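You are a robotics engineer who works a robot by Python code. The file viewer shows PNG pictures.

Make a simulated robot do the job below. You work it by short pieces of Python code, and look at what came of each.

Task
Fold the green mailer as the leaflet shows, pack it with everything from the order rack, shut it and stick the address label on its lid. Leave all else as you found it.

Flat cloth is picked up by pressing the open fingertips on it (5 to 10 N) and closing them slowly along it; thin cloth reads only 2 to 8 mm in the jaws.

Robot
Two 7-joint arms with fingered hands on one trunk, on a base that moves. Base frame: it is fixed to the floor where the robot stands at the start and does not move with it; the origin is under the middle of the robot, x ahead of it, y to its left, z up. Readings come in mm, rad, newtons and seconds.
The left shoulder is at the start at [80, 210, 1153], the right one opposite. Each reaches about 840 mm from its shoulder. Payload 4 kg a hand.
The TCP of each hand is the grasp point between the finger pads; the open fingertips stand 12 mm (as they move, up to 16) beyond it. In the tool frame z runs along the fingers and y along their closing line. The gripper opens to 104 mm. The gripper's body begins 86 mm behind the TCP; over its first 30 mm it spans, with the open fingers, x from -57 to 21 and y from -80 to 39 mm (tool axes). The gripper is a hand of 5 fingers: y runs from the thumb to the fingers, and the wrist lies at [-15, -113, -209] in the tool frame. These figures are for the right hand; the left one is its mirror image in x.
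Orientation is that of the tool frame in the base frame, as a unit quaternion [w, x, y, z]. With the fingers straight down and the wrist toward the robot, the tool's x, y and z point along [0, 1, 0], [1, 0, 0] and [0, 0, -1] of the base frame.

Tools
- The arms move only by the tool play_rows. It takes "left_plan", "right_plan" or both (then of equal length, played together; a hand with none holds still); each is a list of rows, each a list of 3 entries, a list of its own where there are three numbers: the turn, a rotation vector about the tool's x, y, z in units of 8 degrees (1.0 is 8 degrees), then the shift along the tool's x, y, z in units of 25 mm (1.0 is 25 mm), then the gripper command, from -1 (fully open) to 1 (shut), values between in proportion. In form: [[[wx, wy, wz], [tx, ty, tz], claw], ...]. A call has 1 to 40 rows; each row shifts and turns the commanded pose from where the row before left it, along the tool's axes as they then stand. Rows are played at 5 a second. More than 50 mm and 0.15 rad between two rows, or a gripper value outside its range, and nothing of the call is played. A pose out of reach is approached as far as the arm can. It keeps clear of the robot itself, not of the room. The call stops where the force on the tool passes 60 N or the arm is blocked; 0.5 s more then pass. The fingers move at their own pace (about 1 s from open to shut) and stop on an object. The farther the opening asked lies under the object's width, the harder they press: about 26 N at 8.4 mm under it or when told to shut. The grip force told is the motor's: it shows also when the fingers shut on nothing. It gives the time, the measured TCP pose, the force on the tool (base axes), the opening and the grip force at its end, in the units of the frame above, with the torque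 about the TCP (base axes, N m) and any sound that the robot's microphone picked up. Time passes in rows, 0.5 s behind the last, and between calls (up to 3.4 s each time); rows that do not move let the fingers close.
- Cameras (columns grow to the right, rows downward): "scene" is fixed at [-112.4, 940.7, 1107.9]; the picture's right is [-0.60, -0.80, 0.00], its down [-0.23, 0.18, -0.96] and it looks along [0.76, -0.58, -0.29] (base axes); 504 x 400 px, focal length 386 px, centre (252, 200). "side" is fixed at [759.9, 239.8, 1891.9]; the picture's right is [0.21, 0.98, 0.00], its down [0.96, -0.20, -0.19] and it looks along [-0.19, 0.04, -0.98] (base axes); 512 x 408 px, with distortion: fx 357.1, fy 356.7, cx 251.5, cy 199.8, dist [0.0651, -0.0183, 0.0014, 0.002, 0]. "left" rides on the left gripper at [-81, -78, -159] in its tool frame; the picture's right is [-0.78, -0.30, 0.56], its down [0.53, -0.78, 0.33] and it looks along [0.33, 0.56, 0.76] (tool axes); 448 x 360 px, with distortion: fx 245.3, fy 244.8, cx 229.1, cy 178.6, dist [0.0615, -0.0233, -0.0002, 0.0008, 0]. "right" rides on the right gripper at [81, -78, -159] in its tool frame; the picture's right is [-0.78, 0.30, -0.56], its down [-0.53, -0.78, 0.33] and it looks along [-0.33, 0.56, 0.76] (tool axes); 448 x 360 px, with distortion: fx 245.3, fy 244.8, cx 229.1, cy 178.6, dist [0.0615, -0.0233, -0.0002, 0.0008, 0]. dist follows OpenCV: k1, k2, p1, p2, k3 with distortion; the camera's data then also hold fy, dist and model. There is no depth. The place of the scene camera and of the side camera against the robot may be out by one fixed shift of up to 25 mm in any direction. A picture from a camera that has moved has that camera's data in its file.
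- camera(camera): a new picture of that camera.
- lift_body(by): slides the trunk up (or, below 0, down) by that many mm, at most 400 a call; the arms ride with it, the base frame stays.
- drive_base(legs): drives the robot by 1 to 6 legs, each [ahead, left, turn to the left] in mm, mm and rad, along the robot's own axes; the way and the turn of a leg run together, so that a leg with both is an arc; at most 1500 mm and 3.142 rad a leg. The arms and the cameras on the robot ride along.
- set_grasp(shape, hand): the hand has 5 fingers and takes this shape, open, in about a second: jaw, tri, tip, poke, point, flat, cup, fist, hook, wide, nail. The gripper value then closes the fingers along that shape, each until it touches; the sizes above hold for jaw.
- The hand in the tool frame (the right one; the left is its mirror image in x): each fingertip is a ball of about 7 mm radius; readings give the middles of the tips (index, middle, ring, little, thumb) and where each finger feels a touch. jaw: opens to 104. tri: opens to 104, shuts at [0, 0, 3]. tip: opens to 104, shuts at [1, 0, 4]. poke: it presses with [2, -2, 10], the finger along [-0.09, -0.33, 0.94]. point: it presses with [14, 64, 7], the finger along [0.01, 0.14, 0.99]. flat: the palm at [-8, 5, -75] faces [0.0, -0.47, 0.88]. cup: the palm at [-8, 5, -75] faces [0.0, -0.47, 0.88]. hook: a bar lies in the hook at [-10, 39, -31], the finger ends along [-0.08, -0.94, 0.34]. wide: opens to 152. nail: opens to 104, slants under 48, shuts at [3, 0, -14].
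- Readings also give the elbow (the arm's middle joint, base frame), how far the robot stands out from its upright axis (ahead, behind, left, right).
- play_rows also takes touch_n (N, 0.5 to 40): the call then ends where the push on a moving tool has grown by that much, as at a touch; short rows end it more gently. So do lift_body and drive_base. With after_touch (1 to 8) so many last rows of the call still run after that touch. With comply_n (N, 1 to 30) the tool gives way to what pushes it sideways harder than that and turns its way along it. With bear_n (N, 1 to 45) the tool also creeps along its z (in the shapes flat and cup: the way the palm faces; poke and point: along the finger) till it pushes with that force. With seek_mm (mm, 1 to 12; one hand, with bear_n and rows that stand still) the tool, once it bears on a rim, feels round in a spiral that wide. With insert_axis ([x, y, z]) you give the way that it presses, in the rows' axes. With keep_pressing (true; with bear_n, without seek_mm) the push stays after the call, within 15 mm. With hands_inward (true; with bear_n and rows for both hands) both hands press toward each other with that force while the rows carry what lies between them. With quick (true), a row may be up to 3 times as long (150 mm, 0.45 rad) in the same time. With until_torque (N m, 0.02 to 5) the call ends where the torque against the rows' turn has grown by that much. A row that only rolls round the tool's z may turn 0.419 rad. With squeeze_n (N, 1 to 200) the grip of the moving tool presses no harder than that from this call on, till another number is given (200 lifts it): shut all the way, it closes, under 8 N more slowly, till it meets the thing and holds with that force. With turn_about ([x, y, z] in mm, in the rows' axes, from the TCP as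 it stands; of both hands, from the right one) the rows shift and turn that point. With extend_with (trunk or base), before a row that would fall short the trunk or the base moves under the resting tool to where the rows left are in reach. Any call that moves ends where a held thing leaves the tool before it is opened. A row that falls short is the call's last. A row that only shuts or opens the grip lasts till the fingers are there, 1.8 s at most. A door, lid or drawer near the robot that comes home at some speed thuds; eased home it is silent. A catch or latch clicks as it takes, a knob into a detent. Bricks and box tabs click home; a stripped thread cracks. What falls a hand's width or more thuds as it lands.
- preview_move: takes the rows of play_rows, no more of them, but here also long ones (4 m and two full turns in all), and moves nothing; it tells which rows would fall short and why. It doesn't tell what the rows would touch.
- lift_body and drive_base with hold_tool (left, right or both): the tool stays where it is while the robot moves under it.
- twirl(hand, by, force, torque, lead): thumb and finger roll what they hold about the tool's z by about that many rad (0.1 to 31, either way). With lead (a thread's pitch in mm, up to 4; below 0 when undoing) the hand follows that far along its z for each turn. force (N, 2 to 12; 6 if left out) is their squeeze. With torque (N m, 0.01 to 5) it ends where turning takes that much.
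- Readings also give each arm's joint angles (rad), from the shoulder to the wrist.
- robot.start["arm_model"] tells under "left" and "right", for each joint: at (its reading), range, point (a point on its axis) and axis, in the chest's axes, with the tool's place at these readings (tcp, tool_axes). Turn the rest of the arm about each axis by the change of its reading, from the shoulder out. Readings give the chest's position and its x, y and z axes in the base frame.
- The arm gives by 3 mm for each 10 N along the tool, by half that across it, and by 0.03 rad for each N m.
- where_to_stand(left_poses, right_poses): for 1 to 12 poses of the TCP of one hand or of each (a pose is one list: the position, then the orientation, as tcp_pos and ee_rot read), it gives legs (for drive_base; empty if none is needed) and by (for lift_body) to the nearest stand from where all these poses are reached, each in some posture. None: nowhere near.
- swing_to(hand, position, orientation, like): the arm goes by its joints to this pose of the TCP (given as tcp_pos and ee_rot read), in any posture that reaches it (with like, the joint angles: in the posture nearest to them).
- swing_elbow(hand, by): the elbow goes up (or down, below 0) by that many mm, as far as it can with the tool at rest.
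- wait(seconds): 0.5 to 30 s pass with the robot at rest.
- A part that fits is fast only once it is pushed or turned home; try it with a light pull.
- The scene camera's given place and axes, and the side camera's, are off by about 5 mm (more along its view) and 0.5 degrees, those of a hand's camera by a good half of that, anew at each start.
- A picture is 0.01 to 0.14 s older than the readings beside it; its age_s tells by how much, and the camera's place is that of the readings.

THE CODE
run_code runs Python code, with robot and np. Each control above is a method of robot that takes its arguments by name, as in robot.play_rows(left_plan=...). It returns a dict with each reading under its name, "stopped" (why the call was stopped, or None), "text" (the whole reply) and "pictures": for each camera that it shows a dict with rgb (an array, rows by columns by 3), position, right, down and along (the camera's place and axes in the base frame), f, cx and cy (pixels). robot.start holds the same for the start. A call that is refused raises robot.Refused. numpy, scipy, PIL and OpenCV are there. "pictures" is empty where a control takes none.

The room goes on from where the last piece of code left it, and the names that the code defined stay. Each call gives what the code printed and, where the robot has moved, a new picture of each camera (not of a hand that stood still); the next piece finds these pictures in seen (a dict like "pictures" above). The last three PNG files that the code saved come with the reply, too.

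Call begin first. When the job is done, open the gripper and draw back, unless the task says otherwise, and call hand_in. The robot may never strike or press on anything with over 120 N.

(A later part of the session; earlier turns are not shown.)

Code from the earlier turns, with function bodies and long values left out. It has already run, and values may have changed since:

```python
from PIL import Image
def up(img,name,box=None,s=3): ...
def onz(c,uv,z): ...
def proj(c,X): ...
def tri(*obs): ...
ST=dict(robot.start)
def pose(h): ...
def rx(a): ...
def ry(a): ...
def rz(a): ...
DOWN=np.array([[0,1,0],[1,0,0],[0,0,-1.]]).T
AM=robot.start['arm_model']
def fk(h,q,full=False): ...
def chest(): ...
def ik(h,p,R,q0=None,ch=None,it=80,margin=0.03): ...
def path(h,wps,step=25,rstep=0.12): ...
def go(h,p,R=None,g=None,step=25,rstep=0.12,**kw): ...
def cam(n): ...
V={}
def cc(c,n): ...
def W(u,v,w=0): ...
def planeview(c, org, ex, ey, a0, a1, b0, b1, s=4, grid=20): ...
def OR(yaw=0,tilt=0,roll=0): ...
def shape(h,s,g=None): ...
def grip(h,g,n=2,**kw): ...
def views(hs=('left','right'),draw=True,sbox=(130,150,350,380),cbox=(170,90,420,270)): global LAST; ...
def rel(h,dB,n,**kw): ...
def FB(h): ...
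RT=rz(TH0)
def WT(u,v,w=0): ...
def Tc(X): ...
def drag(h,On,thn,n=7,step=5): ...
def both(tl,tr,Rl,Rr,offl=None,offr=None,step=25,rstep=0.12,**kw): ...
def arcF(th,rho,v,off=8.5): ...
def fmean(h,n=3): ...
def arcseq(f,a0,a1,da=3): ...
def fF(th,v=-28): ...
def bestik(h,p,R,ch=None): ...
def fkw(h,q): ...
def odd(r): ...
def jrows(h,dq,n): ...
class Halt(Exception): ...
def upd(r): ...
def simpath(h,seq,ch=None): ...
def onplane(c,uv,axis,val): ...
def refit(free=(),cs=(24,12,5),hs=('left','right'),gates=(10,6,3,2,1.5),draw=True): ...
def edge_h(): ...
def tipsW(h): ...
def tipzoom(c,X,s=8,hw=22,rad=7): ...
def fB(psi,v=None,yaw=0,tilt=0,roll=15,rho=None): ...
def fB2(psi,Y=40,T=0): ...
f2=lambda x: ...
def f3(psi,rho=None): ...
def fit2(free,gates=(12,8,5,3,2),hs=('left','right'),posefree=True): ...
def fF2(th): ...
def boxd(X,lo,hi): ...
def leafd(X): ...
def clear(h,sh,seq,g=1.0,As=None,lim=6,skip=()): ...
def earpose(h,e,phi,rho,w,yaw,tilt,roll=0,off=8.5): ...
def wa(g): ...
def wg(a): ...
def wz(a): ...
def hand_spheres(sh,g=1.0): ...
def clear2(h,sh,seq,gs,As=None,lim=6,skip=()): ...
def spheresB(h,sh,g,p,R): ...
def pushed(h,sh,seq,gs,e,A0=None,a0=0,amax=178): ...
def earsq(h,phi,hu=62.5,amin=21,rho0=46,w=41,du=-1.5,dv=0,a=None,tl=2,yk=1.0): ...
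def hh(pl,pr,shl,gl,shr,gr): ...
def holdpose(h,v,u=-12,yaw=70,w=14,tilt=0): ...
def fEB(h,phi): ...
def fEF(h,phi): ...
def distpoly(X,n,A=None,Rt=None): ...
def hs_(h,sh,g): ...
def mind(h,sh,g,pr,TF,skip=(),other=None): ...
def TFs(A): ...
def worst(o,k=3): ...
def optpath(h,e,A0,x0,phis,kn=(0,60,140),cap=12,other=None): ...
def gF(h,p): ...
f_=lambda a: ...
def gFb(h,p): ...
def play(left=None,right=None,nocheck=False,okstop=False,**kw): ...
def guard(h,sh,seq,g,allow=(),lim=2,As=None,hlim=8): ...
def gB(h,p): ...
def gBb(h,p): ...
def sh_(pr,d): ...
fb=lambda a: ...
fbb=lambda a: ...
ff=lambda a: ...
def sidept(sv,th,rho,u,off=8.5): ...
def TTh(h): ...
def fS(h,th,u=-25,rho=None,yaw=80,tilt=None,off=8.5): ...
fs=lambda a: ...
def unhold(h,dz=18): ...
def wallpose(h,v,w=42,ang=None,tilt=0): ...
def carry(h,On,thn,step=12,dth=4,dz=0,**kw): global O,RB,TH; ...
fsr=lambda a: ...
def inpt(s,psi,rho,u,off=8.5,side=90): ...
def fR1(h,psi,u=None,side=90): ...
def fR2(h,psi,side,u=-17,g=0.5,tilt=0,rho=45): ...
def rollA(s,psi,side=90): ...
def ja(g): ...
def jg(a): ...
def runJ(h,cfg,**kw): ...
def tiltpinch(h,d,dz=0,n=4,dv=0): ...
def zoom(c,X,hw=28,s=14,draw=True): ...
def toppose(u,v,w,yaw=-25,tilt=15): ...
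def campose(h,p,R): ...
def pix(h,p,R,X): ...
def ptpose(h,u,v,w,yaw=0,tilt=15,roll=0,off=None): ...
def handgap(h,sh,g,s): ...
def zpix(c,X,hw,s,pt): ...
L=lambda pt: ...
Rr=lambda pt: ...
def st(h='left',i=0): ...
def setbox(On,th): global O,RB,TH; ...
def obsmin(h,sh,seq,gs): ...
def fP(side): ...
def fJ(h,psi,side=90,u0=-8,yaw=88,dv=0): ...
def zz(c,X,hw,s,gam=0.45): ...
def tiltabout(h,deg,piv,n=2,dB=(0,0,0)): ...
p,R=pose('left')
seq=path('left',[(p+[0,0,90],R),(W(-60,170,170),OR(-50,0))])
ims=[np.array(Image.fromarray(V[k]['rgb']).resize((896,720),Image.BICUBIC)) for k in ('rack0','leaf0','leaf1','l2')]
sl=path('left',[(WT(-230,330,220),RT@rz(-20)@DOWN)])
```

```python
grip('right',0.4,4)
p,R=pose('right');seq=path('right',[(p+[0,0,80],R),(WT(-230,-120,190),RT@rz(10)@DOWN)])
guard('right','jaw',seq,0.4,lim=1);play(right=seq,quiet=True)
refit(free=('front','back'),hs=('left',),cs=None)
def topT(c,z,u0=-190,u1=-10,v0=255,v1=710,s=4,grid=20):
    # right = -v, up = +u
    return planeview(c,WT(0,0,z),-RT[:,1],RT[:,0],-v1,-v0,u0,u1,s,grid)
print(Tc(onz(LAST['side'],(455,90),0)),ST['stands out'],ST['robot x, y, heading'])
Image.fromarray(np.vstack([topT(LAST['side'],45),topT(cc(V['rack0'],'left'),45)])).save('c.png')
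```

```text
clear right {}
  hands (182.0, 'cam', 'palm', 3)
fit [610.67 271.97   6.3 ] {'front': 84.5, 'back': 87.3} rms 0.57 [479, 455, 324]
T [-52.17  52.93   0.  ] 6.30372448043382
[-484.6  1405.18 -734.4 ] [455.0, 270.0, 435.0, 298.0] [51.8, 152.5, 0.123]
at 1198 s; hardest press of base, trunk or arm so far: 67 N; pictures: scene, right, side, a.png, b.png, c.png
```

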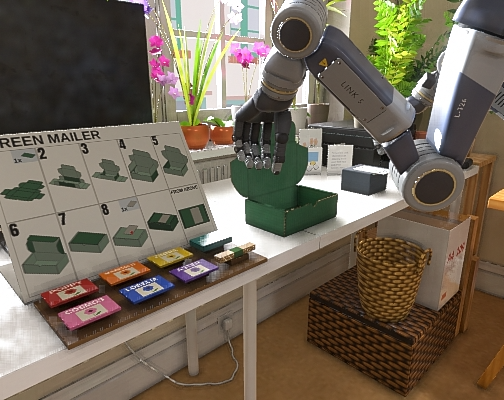

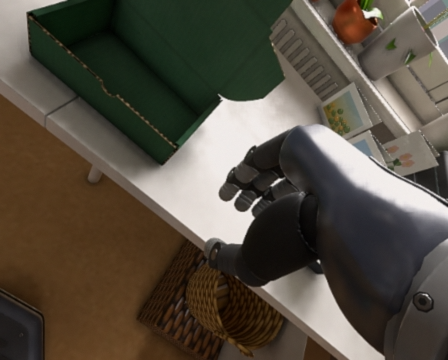

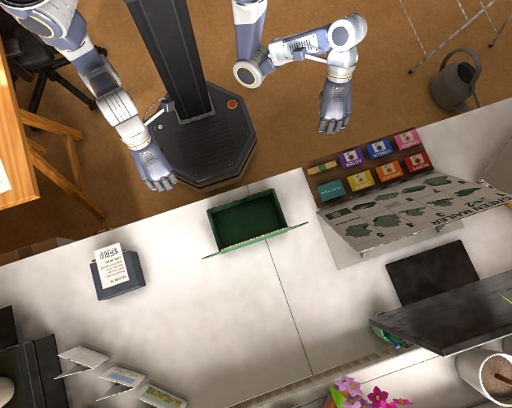

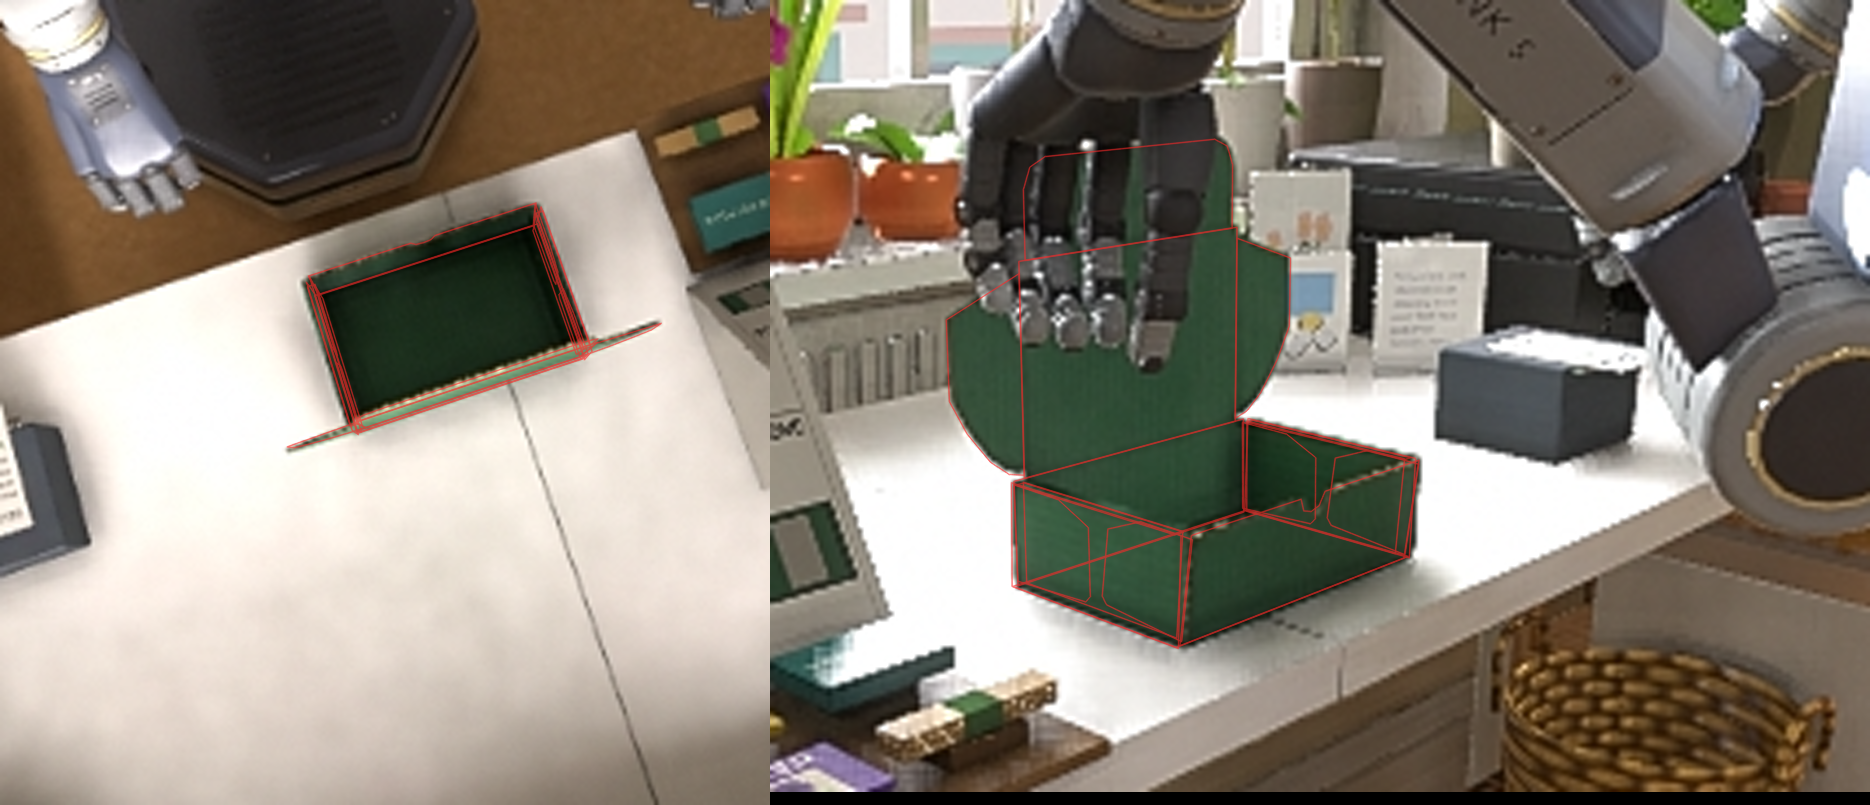

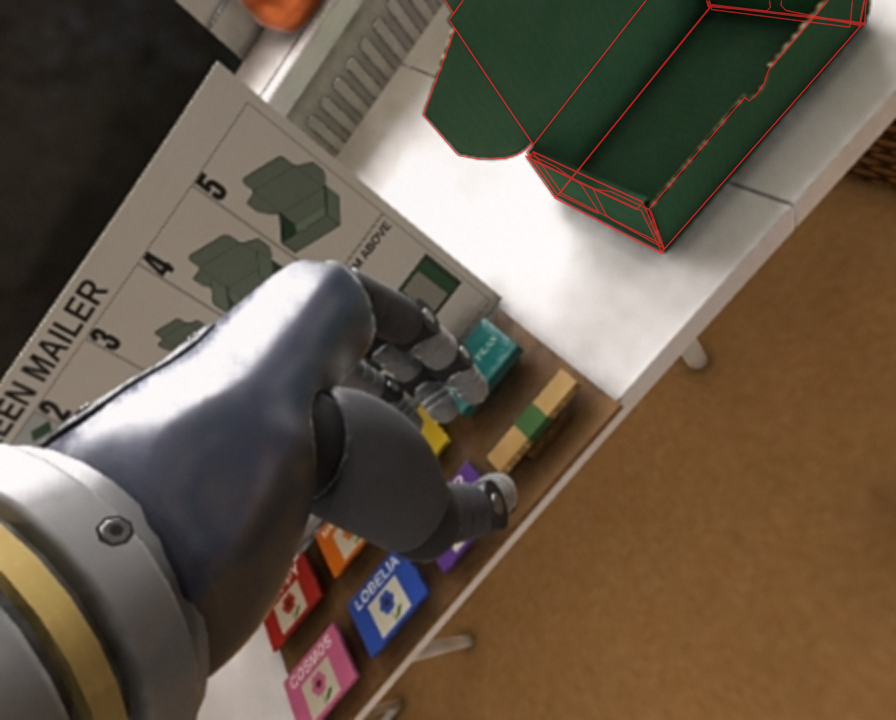

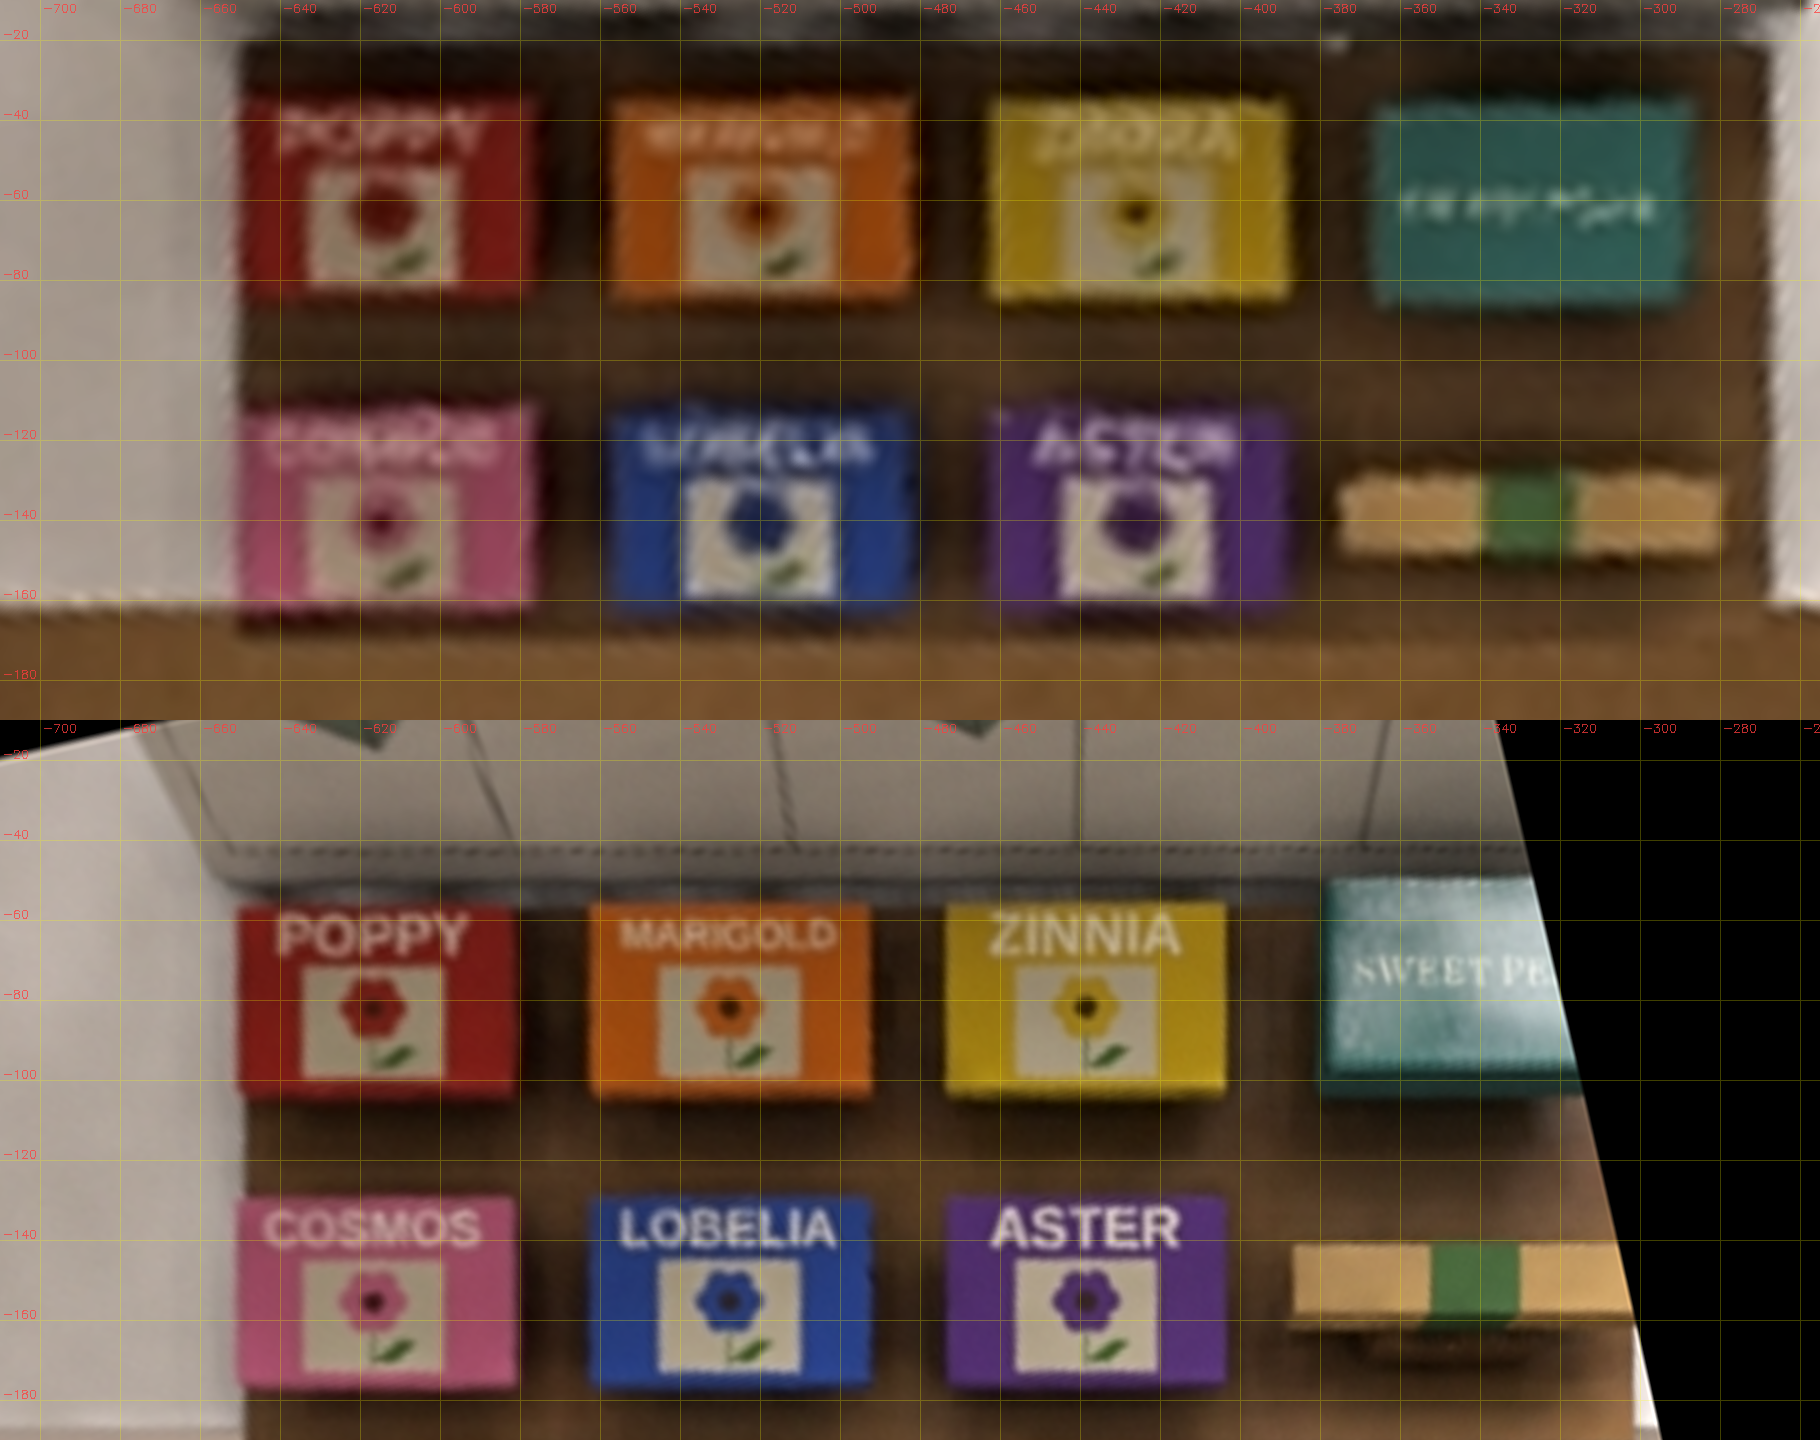

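```python
cS=LAST['side'];cR=cc(V['rack0'],'left')
def triT(*obs):
    X,e=tri(*[(c,proj(c,WT(u,v,z))[0]) for c,(u,v,z) in obs]);return Tc(X).round(1),e
for nm,a,b in (('poppy',(-63,614.5),(-82,617)),('marigold',(-63,520),(-82,528)),('zinnia',(-63,426),(-82,438.5)),('cosmos',(-141,615),(-155.3,616.7)),('lobelia',(-141,520.5),(-155.3,528)),('aster',(-141,426),(-155.3,438.5)),('tin',(-62,327),(-73,338)),('bundle',(-138,327.5),(-149.5,341))):
    print(nm,triT((cS,(*a,45)),(cR,(*b,45))))
views_=[cS,cR,cc(V['leaf0'],'left'),LAST['scene']]
Image.fromarray(np.vstack([topT(c,27,u0=-195,u1=-25,s=3) for c in views_])).save('a.png')
Image.fromarray(zz(LAST['scene'],WT(-100,470,20),125,7,0.8)).save('b.png')
```

```text
poppy (array([-66.7, 629.3,  21.5]), [1.5, 1.5])
marigold (array([-66.4, 533.2,  20.6]), [1.6, 1.6])
zinnia (array([-66.2, 436.6,  20.3]), [1.2, 1.2])
cosmos (array([-146.2,  628.9,   22.4]), [1.1, 1.1])
lobelia (array([-146. ,  533.3,   21. ]), [1.4, 1.4])
aster (array([-145.9,  436.6,   20.2]), [1.2, 1.2])
tin (array([-63.6, 331.8,  30.8]), [0.8, 0.8])
bundle (array([-141.8,  333.4,   26.1]), [0.5, 0.5])
at 1198 s; hardest press of base, trunk or arm so far: 67 N; pictures: b.png
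```

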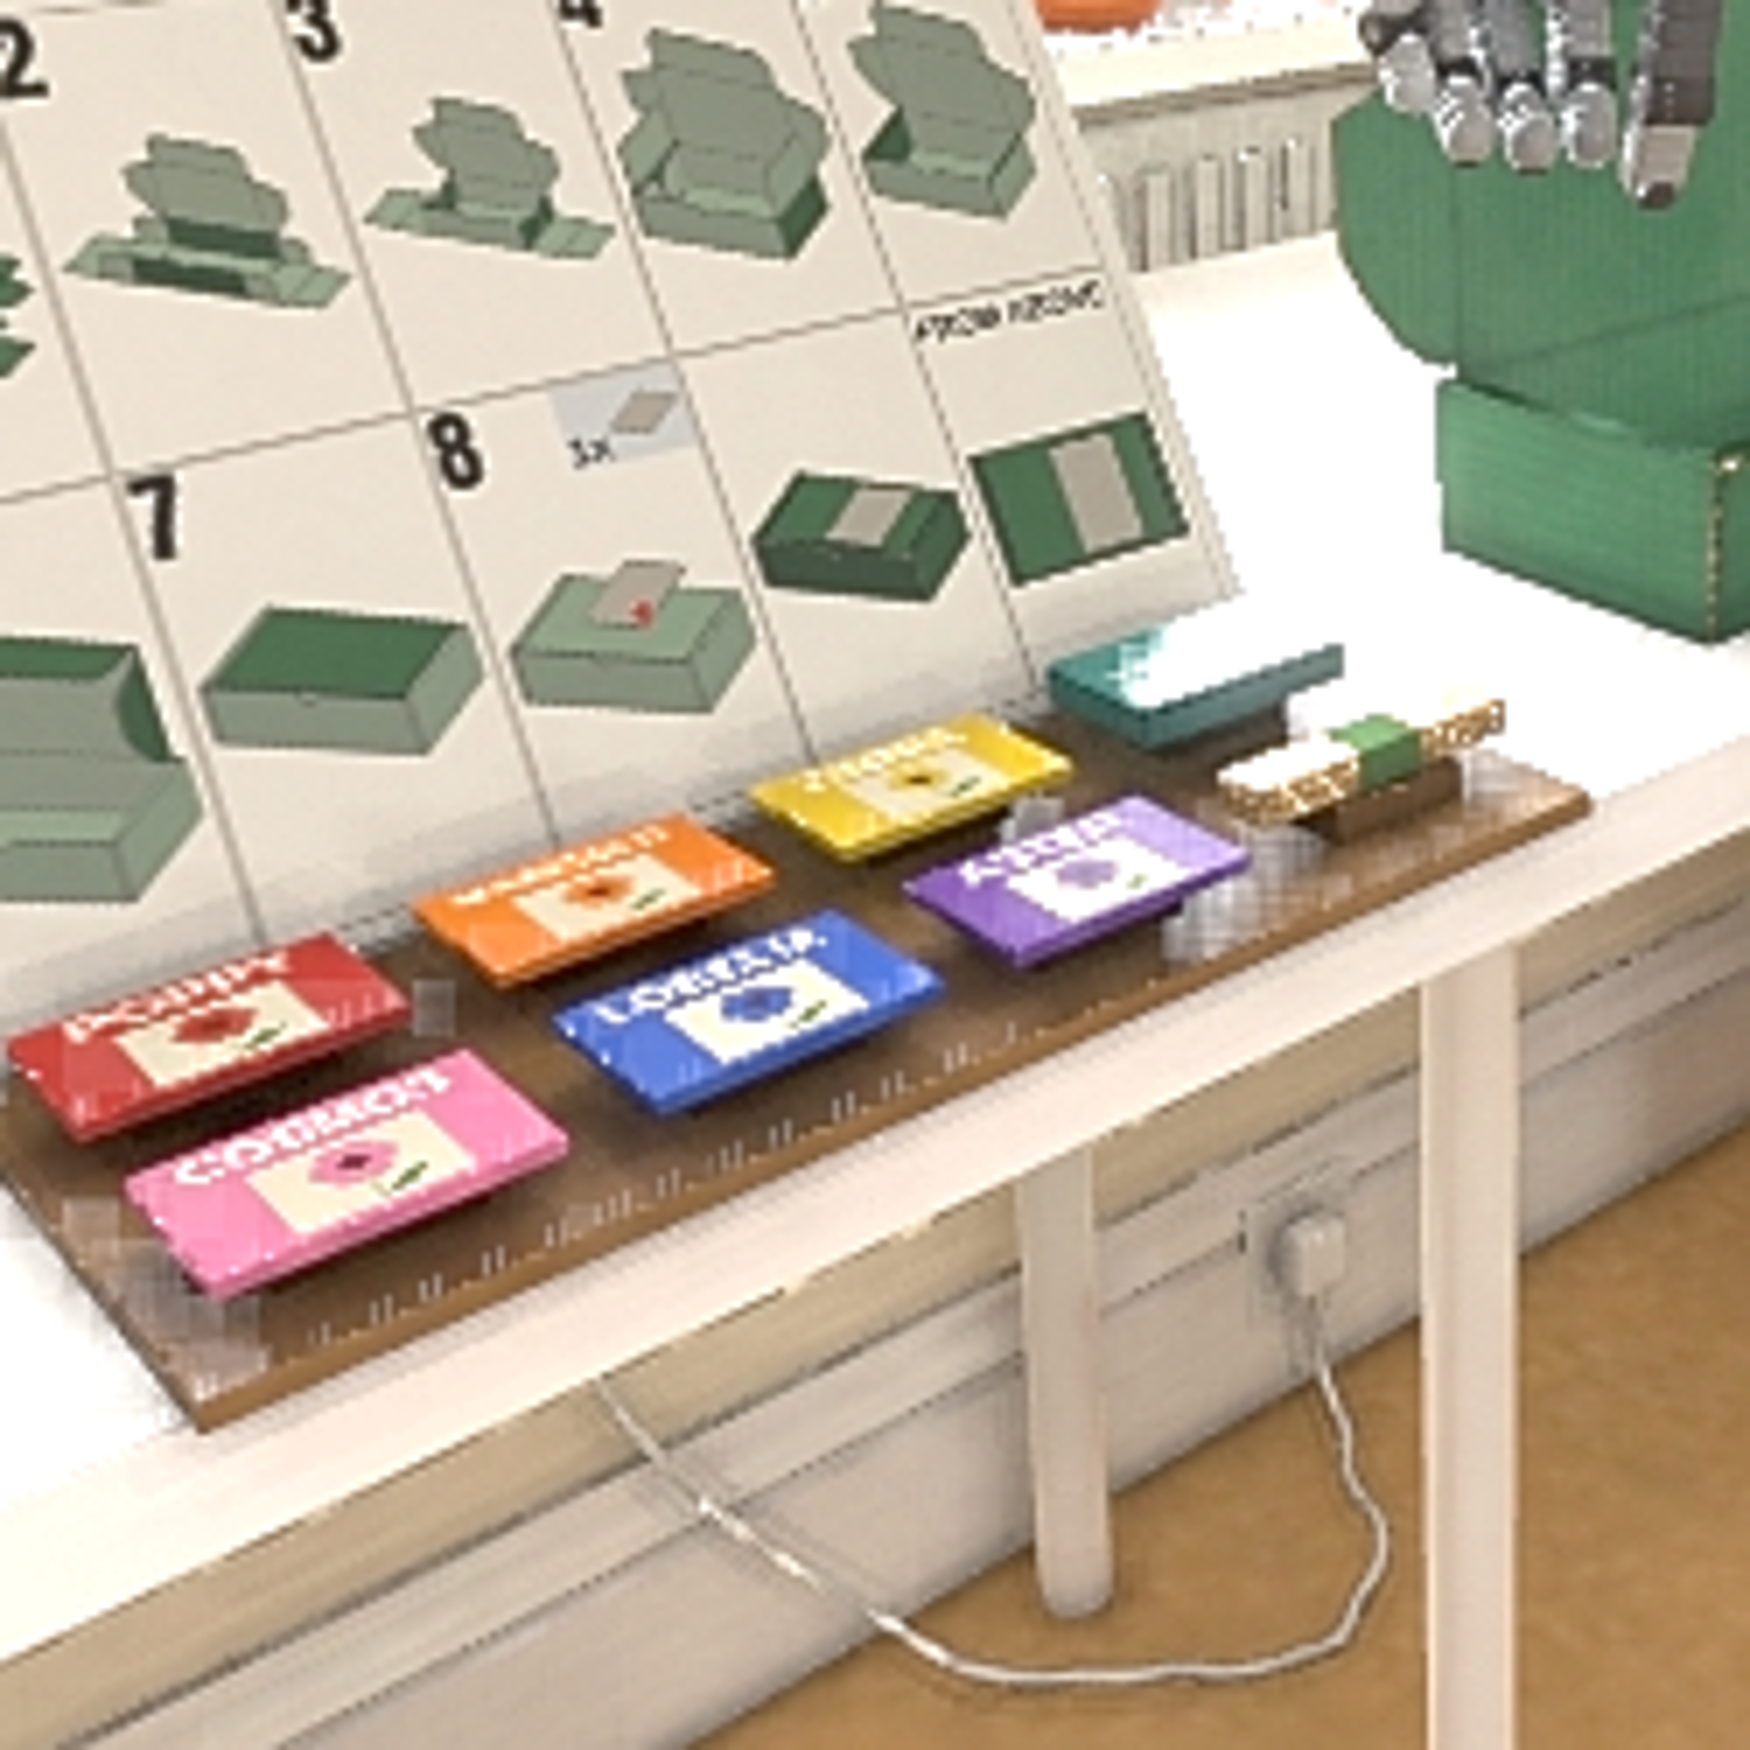

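```python
Image.fromarray(np.vstack([topT(c,22,u0=-195,u1=-5,s=3) for c in views_[:3]])).save('c.png')
c0,C0=chest();print(Tc(c0),np.array(AM['left']['range']))
RTo=lambda yaw=0,tilt=0,roll=0:RT@rz(yaw)@DOWN@rx(-tilt)@ry(roll)
def elbow_of(h,q,ch):
    P_,RR,ax,pt=fk(h,q,True);return ch[0]+ch[1]@pt[3]
for du,dv,dz in ((0,130,0),(0,200,0),(-40,130,0),(-40,200,0),(-40,200,60),(-40,260,60)):
    ch=(c0+RT@[du,dv,dz],C0);out=[]
    for t in ((-146,629,120),(-146,629,20),(-66,629,20),(-140,333,20),(-50,95,120),(-50,11,120),(-50,11,12)):
        q,e1,e2=ik('left',WT(*t),RTo(),q0=[-0.4,0.5,0.2,1.1,0.2,-1.0,-0.3],ch=ch,it=150)
        rg=np.array(AM['left']['range']);mg=np.min(np.minimum(q-rg[:,0],rg[:,1]-q))
        out.append((round(float(q[5]),2),round(float(mg),2),int(e1),(Tc(elbow_of('left',q,ch))-Tc(ch[0]))[:2].astype(int).tolist()))
    print(du,dv,dz,out)
```

```text
[-618.57    3.61  501.7 ] [[-1.87  1.87]
 [-1.15  2.16]
 [-2.57  2.57]
 [ 0.03  2.57]
 [-2.86  2.86]
 [-2.01  2.01]
 [-3.    3.  ]]
0 130 0 [(-1.46, 0.55, 0, [218, 259]), (-1.18, 0.83, 0, [201, 254]), (-1.01, 0.72, 0, [244, 283]), (-0.95, 1.0, 0, [65, 206]), (-1.22, 0.79, 0, [199, 111]), (-1.18, 0.83, 0, [219, 71]), (-0.85, 0.5, 0, [220, 71])]
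0 200 0 [(-1.44, 0.57, 0, [180, 224]), (-1.14, 0.86, 0, [158, 217]), (-1.02, 0.96, 0, [215, 240]), (-0.97, 1.02, 0, [72, 206]), (-1.19, 0.82, 0, [215, 78]), (-1.09, 0.5, 0, [238, 30]), (-0.74, 0.03, 8, [251, 28])]
-40 130 0 [(-1.38, 0.63, 0, [236, 269]), (-1.1, 0.9, 0, [221, 267]), (-0.88, 0.47, 0, [267, 305]), (-0.95, 1.06, 0, [106, 194]), (-1.14, 0.87, 0, [229, 101]), (-1.07, 0.65, 0, [248, 62]), (-0.7, 0.12, 0, [266, 59])]
-40 200 0 [(-1.38, 0.63, 0, [206, 231]), (-1.09, 0.92, 0, [186, 227]), (-0.93, 0.76, 0, [244, 254]), (-0.95, 1.05, 0, [108, 189]), (-1.09, 0.71, 0, [244, 69]), (-0.92, 0.12, 0, [274, 21]), (-0.69, 0.03, 29, [262, 36])]
-40 200 60 [(-1.2, 0.8, 0, [191, 228]), (-0.91, 0.9, 0, [188, 232]), (-0.72, 0.48, 0, [250, 268]), (-0.75, 1.17, 0, [109, 188]), (-0.91, 0.52, 0, [244, 71]), (-0.78, 0.03, 12, [270, 28]), (-0.59, 0.03, 54, [252, 48])]
-40 260 60 [(-1.17, 0.84, 0, [158, 209]), (-0.86, 1.05, 0, [154, 210]), (-0.73, 0.67, 0, [227, 232]), (-0.78, 1.1, 0, [121, 176]), (-0.78, 0.03, 1, [274, 34]), (-0.77, 0.03, 43, [259, 15]), (-0.6, 0.03, 84, [244, 35])]
at 1198 s; hardest press of base, trunk or arm so far: 67 N; pictures: c.png
```

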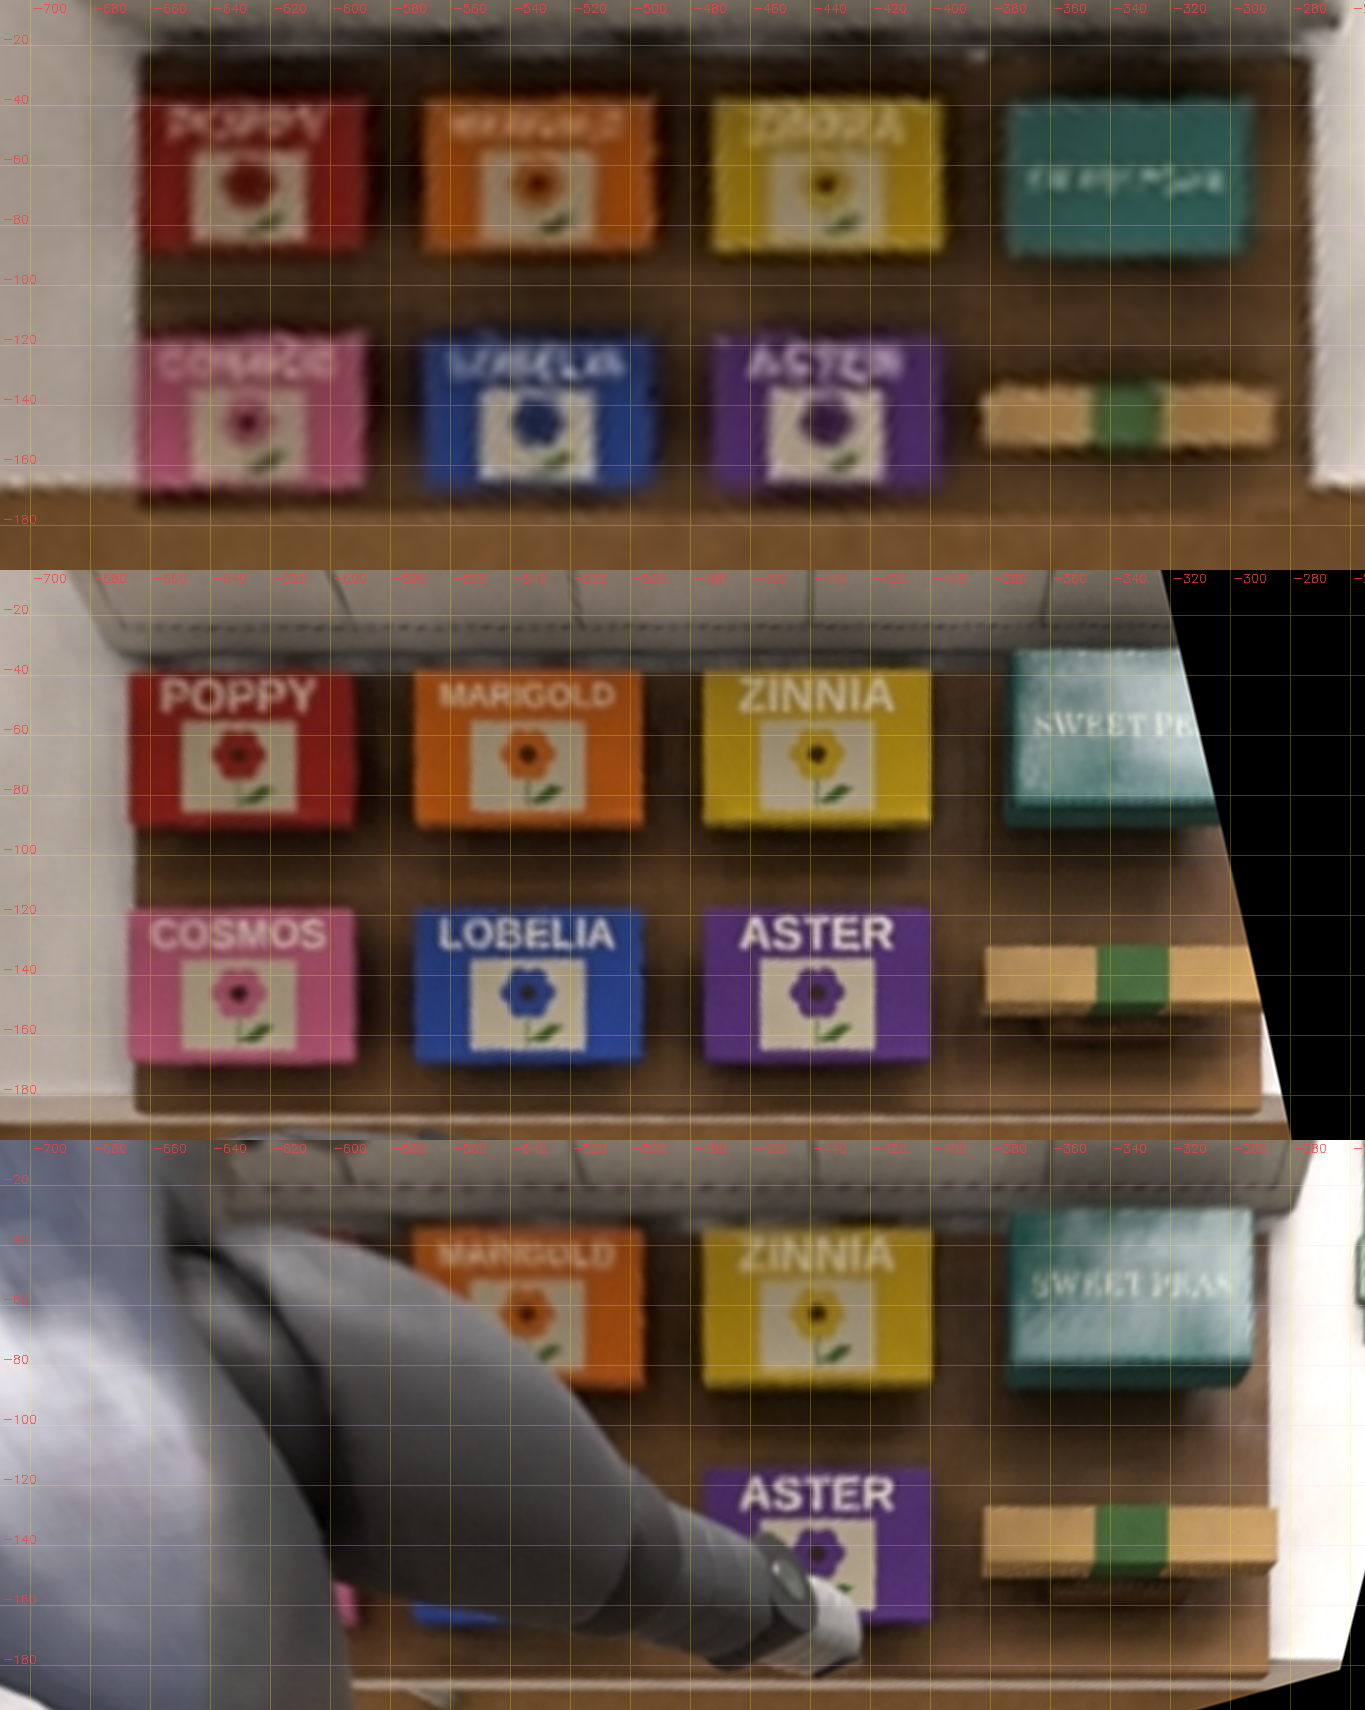

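```python
r=upd(robot.drive_base(legs=[[0,110,0]]));print(r['stopped'],Tc(np.array(ST['chest position'])),ST['robot x, y, heading'])
seq=path('right',[(WT(-240,-220,170),RTo(20))]);print(simpath('right',seq)[:3]);guard('right','jaw',seq,0.4,lim=10);play(right=seq,quiet=True)
shape('left','tri')
TRI={}
for g in (-1,-0.4,-0.2,0,0.2,0.5,0.7):
    grip('left',g,2);TRI[g]=np.array(ST['left_fingertips']);print(g,ST['left_width'],TRI[g].round(1).tolist())
```

```text
None [-618.92  113.98  501.6 ] [40.6, 262.4, 0.127]
(np.float64(-1.5448555979531637), np.float64(0.12872608289400556), np.float64(0.04571395449660437))
clear right {}
  hands (307.9, 'cam', 'cam', 0)
-1 98.6 [[-8.3, 58.4, 3.4], [7.8, 59.3, 3.9], [24.2, -6.9, -55.3], [36.1, -7.1, -62.3], [0.2, -59.3, 2.3]]
-0.4 73.2 [[-8.1, 42.7, 3.8], [8.8, 43.6, 4.2], [25.1, -7.2, -55.4], [36.1, -7.1, -62.3], [-0.6, -44.5, 2.5]]
-0.2 63.1 [[-8.5, 38.0, 3.5], [9.0, 37.9, 4.6], [25.1, -7.2, -55.4], [36.4, -7.8, -61.2], [0.6, -38.6, 3.2]]
0 51.6 [[-7.8, 33.5, 4.2], [9.3, 32.9, 4.2], [25.1, -5.9, -55.1], [37.1, -8.8, -62.9], [-0.4, -34.5, 3.2]]
0.2 41.3 [[-7.7, 27.4, 4.2], [8.4, 28.7, 3.3], [25.6, -6.5, -55.1], [36.1, -7.7, -62.3], [0.5, -28.1, 3.6]]
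0.5 27.4 [[-8.3, 19.2, 4.4], [9.3, 20.2, 4.4], [25.6, -6.5, -55.1], [37.4, -8.4, -61.3], [-0.2, -21.5, 3.2]]
0.7 15.0 [[-8.8, 14.5, 3.7], [9.1, 15.1, 3.4], [25.6, -6.5, -55.1], [35.3, -8.0, -62.1], [-0.6, -13.3, 2.7]]
at 1211 s; hardest press of base, trunk or arm so far: 67 N; pictures: scene, right, left, side
```

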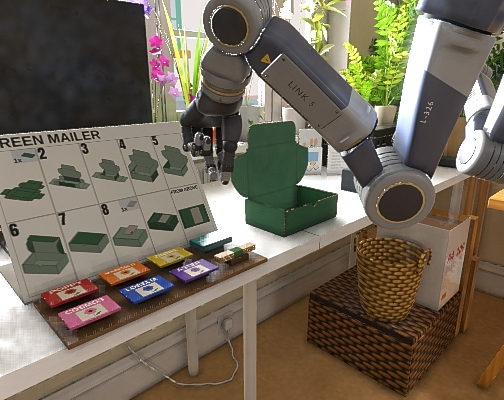

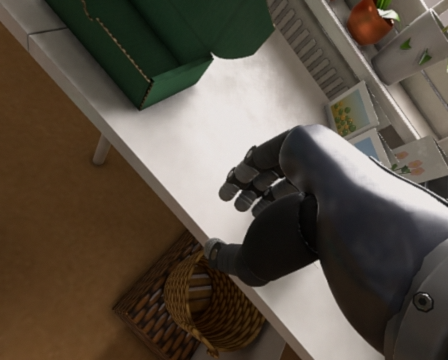

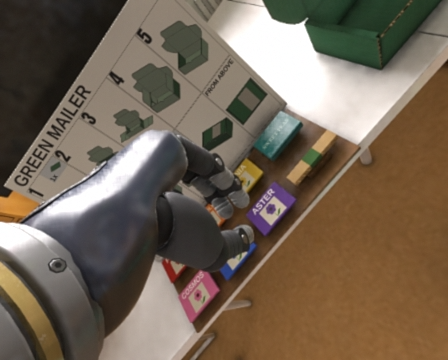

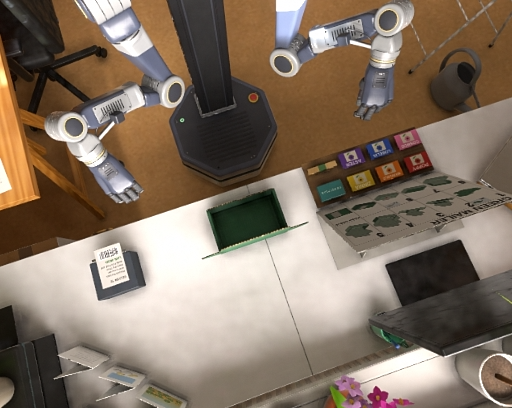

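```python
IT={'aster':(-142,437),'lobelia':(-142,533),'cosmos':(-142,629),'zinnia':(-63,437),'marigold':(-63,533),'poppy':(-63,629),'tin':(-63,333),'bundle':(-142,333)}
def tipsT(h):
    p,R=pose(h);return Tc(p+np.array(ST[h+'_fingertips'])@R.T)
u,v=IT['aster']
seq=path('left',[(WT(u,v,90),RTo()),(WT(u,v,42),RTo())]);print(simpath('left',seq)[:3]);print(obsmin('left','tri',seq,[0.7]*len(seq)))
play(left=seq,quiet=True)
r=upd(robot.play_rows(left_plan=[[[0,0,0],[0,0,1.0/25],0.7]]*16,touch_n=1.5));print(r['stopped'],tipsT('left').round(1),ST['left_force'],ST.get('left_touch'))
go('left',WT(u,v,55),RTo(),quiet=True);grip('left',-0.22,3)
c=cc(cam('left'),'left');Image.fromarray(np.hstack([up(c['rgb'],2) if False else np.array(Image.fromarray(c['rgb']).resize((896,720),Image.BICUBIC)),topT(c,21.5,u0=-200,u1=-20,v0=340,v1=540,s=4)])).save('a.png')
```

```text
(np.float64(-1.1088112801489651), np.float64(0.12350062471591494), np.float64(0.05674940163590467))
{'table': (30, 'tip0'), 'label': (652, 'cam'), 'rack': (-7, 'thumbtip'), 'leaflet': (84, 'f1')}
stopped in row 6 (left hand): the force on the tool changed by as much as was asked; the commanded pose now lies on the row's line, as far along as the tool got [[-128.6  427.8   34.5]
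 [-128.1  446.2   34.2]
 [-149.9  462.5   93.1]
 [-151.4  472.2  100. ]
 [-159.2  436.6   35.2]] [0.0, 0.8, 0.9] [None, None, None, None, [-3.2, -19.5, 11.4]]
at 1217 s; hardest press of base, trunk or arm so far: 67 N; pictures: scene, left, side, a.png
```

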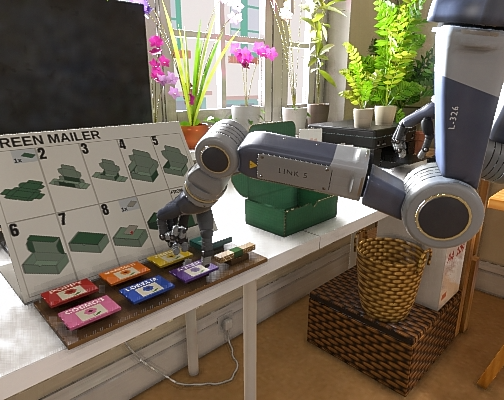

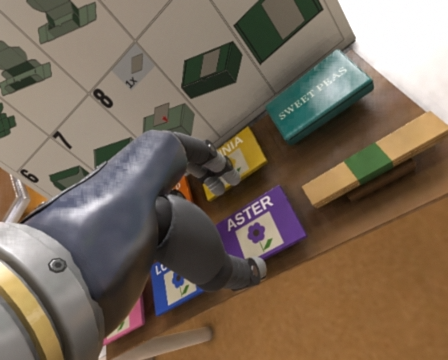

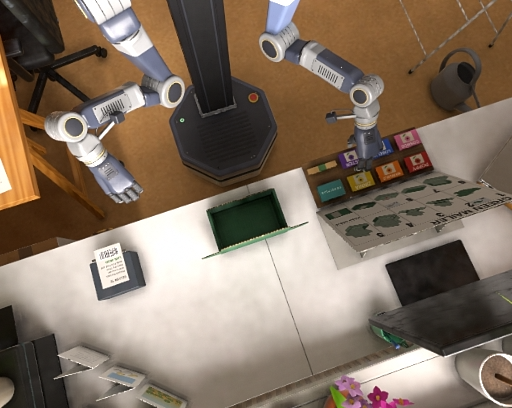

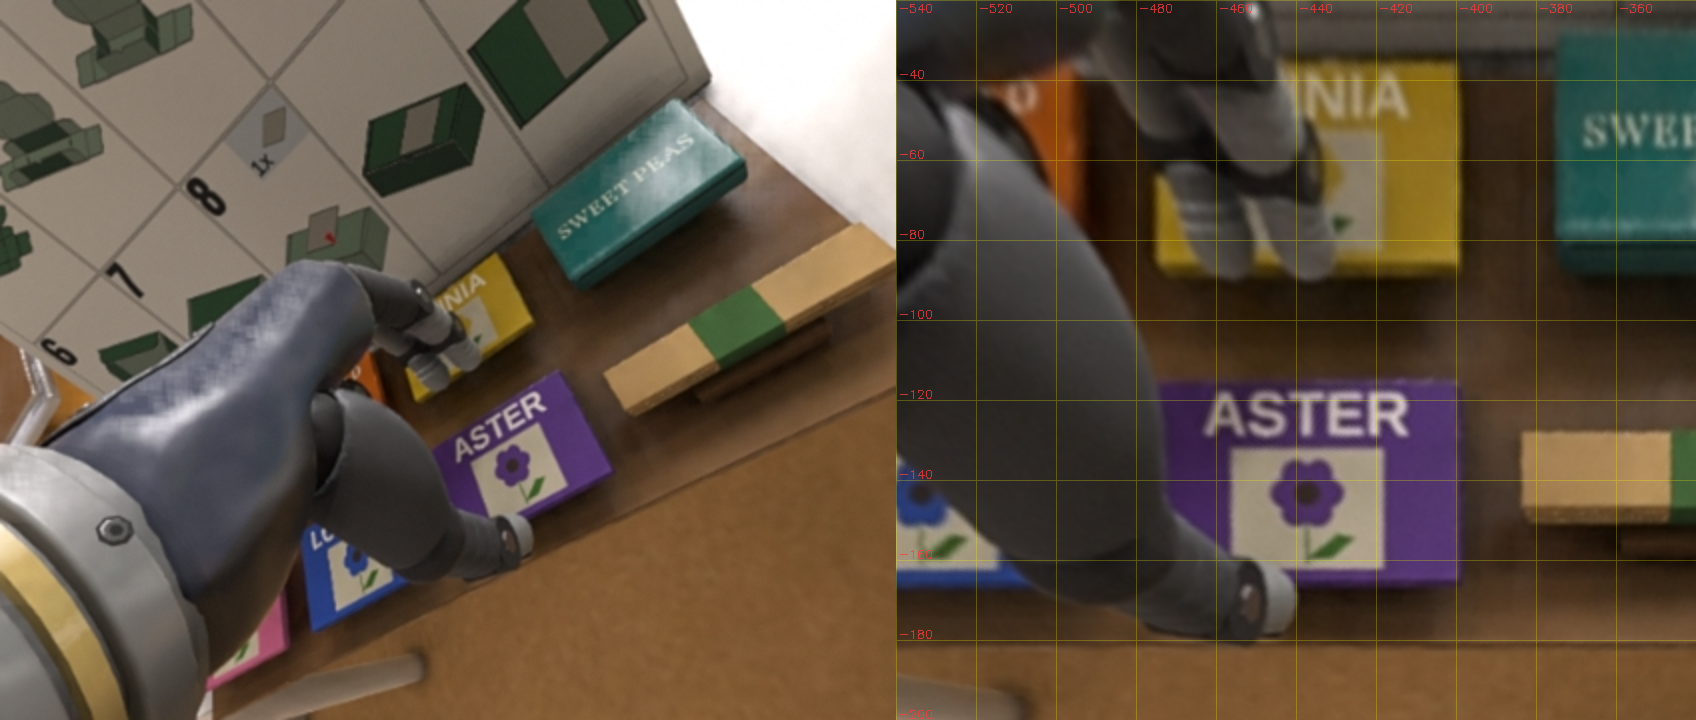

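```python
grip('left',0.95,3)
go('left',WT(-142,437,43),RTo(),quiet=True)
for k in range(12):
    r=rel('left',[0,0,-1.2],1);F=fmean('left',2)
    print(Tc(pose('left')[0]).round(1),tipsT('left')[[0,1,4],2].round(1),F.round(1),ST.get('left_touch'))
    if F[2]>2.5:break
c=cc(cam('left'),'left');Image.fromarray(np.hstack([zz(c,WT(-142,437,24),70,6,0.8),zz(cc(cam('scene'),'scene'),WT(-142,437,24),35,12,0.8)])).save('a.png')
go('left',WT(-142,437,55),RTo(),quiet=True)
```

```text
[-143.3  437.    41. ] [36.9 36.7 38.5] [-0.  -0.2 -0. ] None
[-144.2  437.2   40.2] [36.1 35.9 37.7] [ 0.1 -0.  -0. ] None
[-141.9  437.6   38. ] [33.9 33.7 35.5] [ 0.2  0.1 -0.4] None
[-142.2  435.7   38.3] [34.2 34.  35.8] [0.  0.1 0.5] [None, None, None, None, [-2.9, -13.1, 11.7]]
[-143.2  435.8   37.1] [33.  32.8 35.6] [-0.4  0.1  2.5] [[-5.5, 10.1, 12.0], None, None, None, [-3.0, -12.7, 11.9]]
at 1227 s; hardest press of base, trunk or arm so far: 67 N; pictures: scene, left, side, a.png
```

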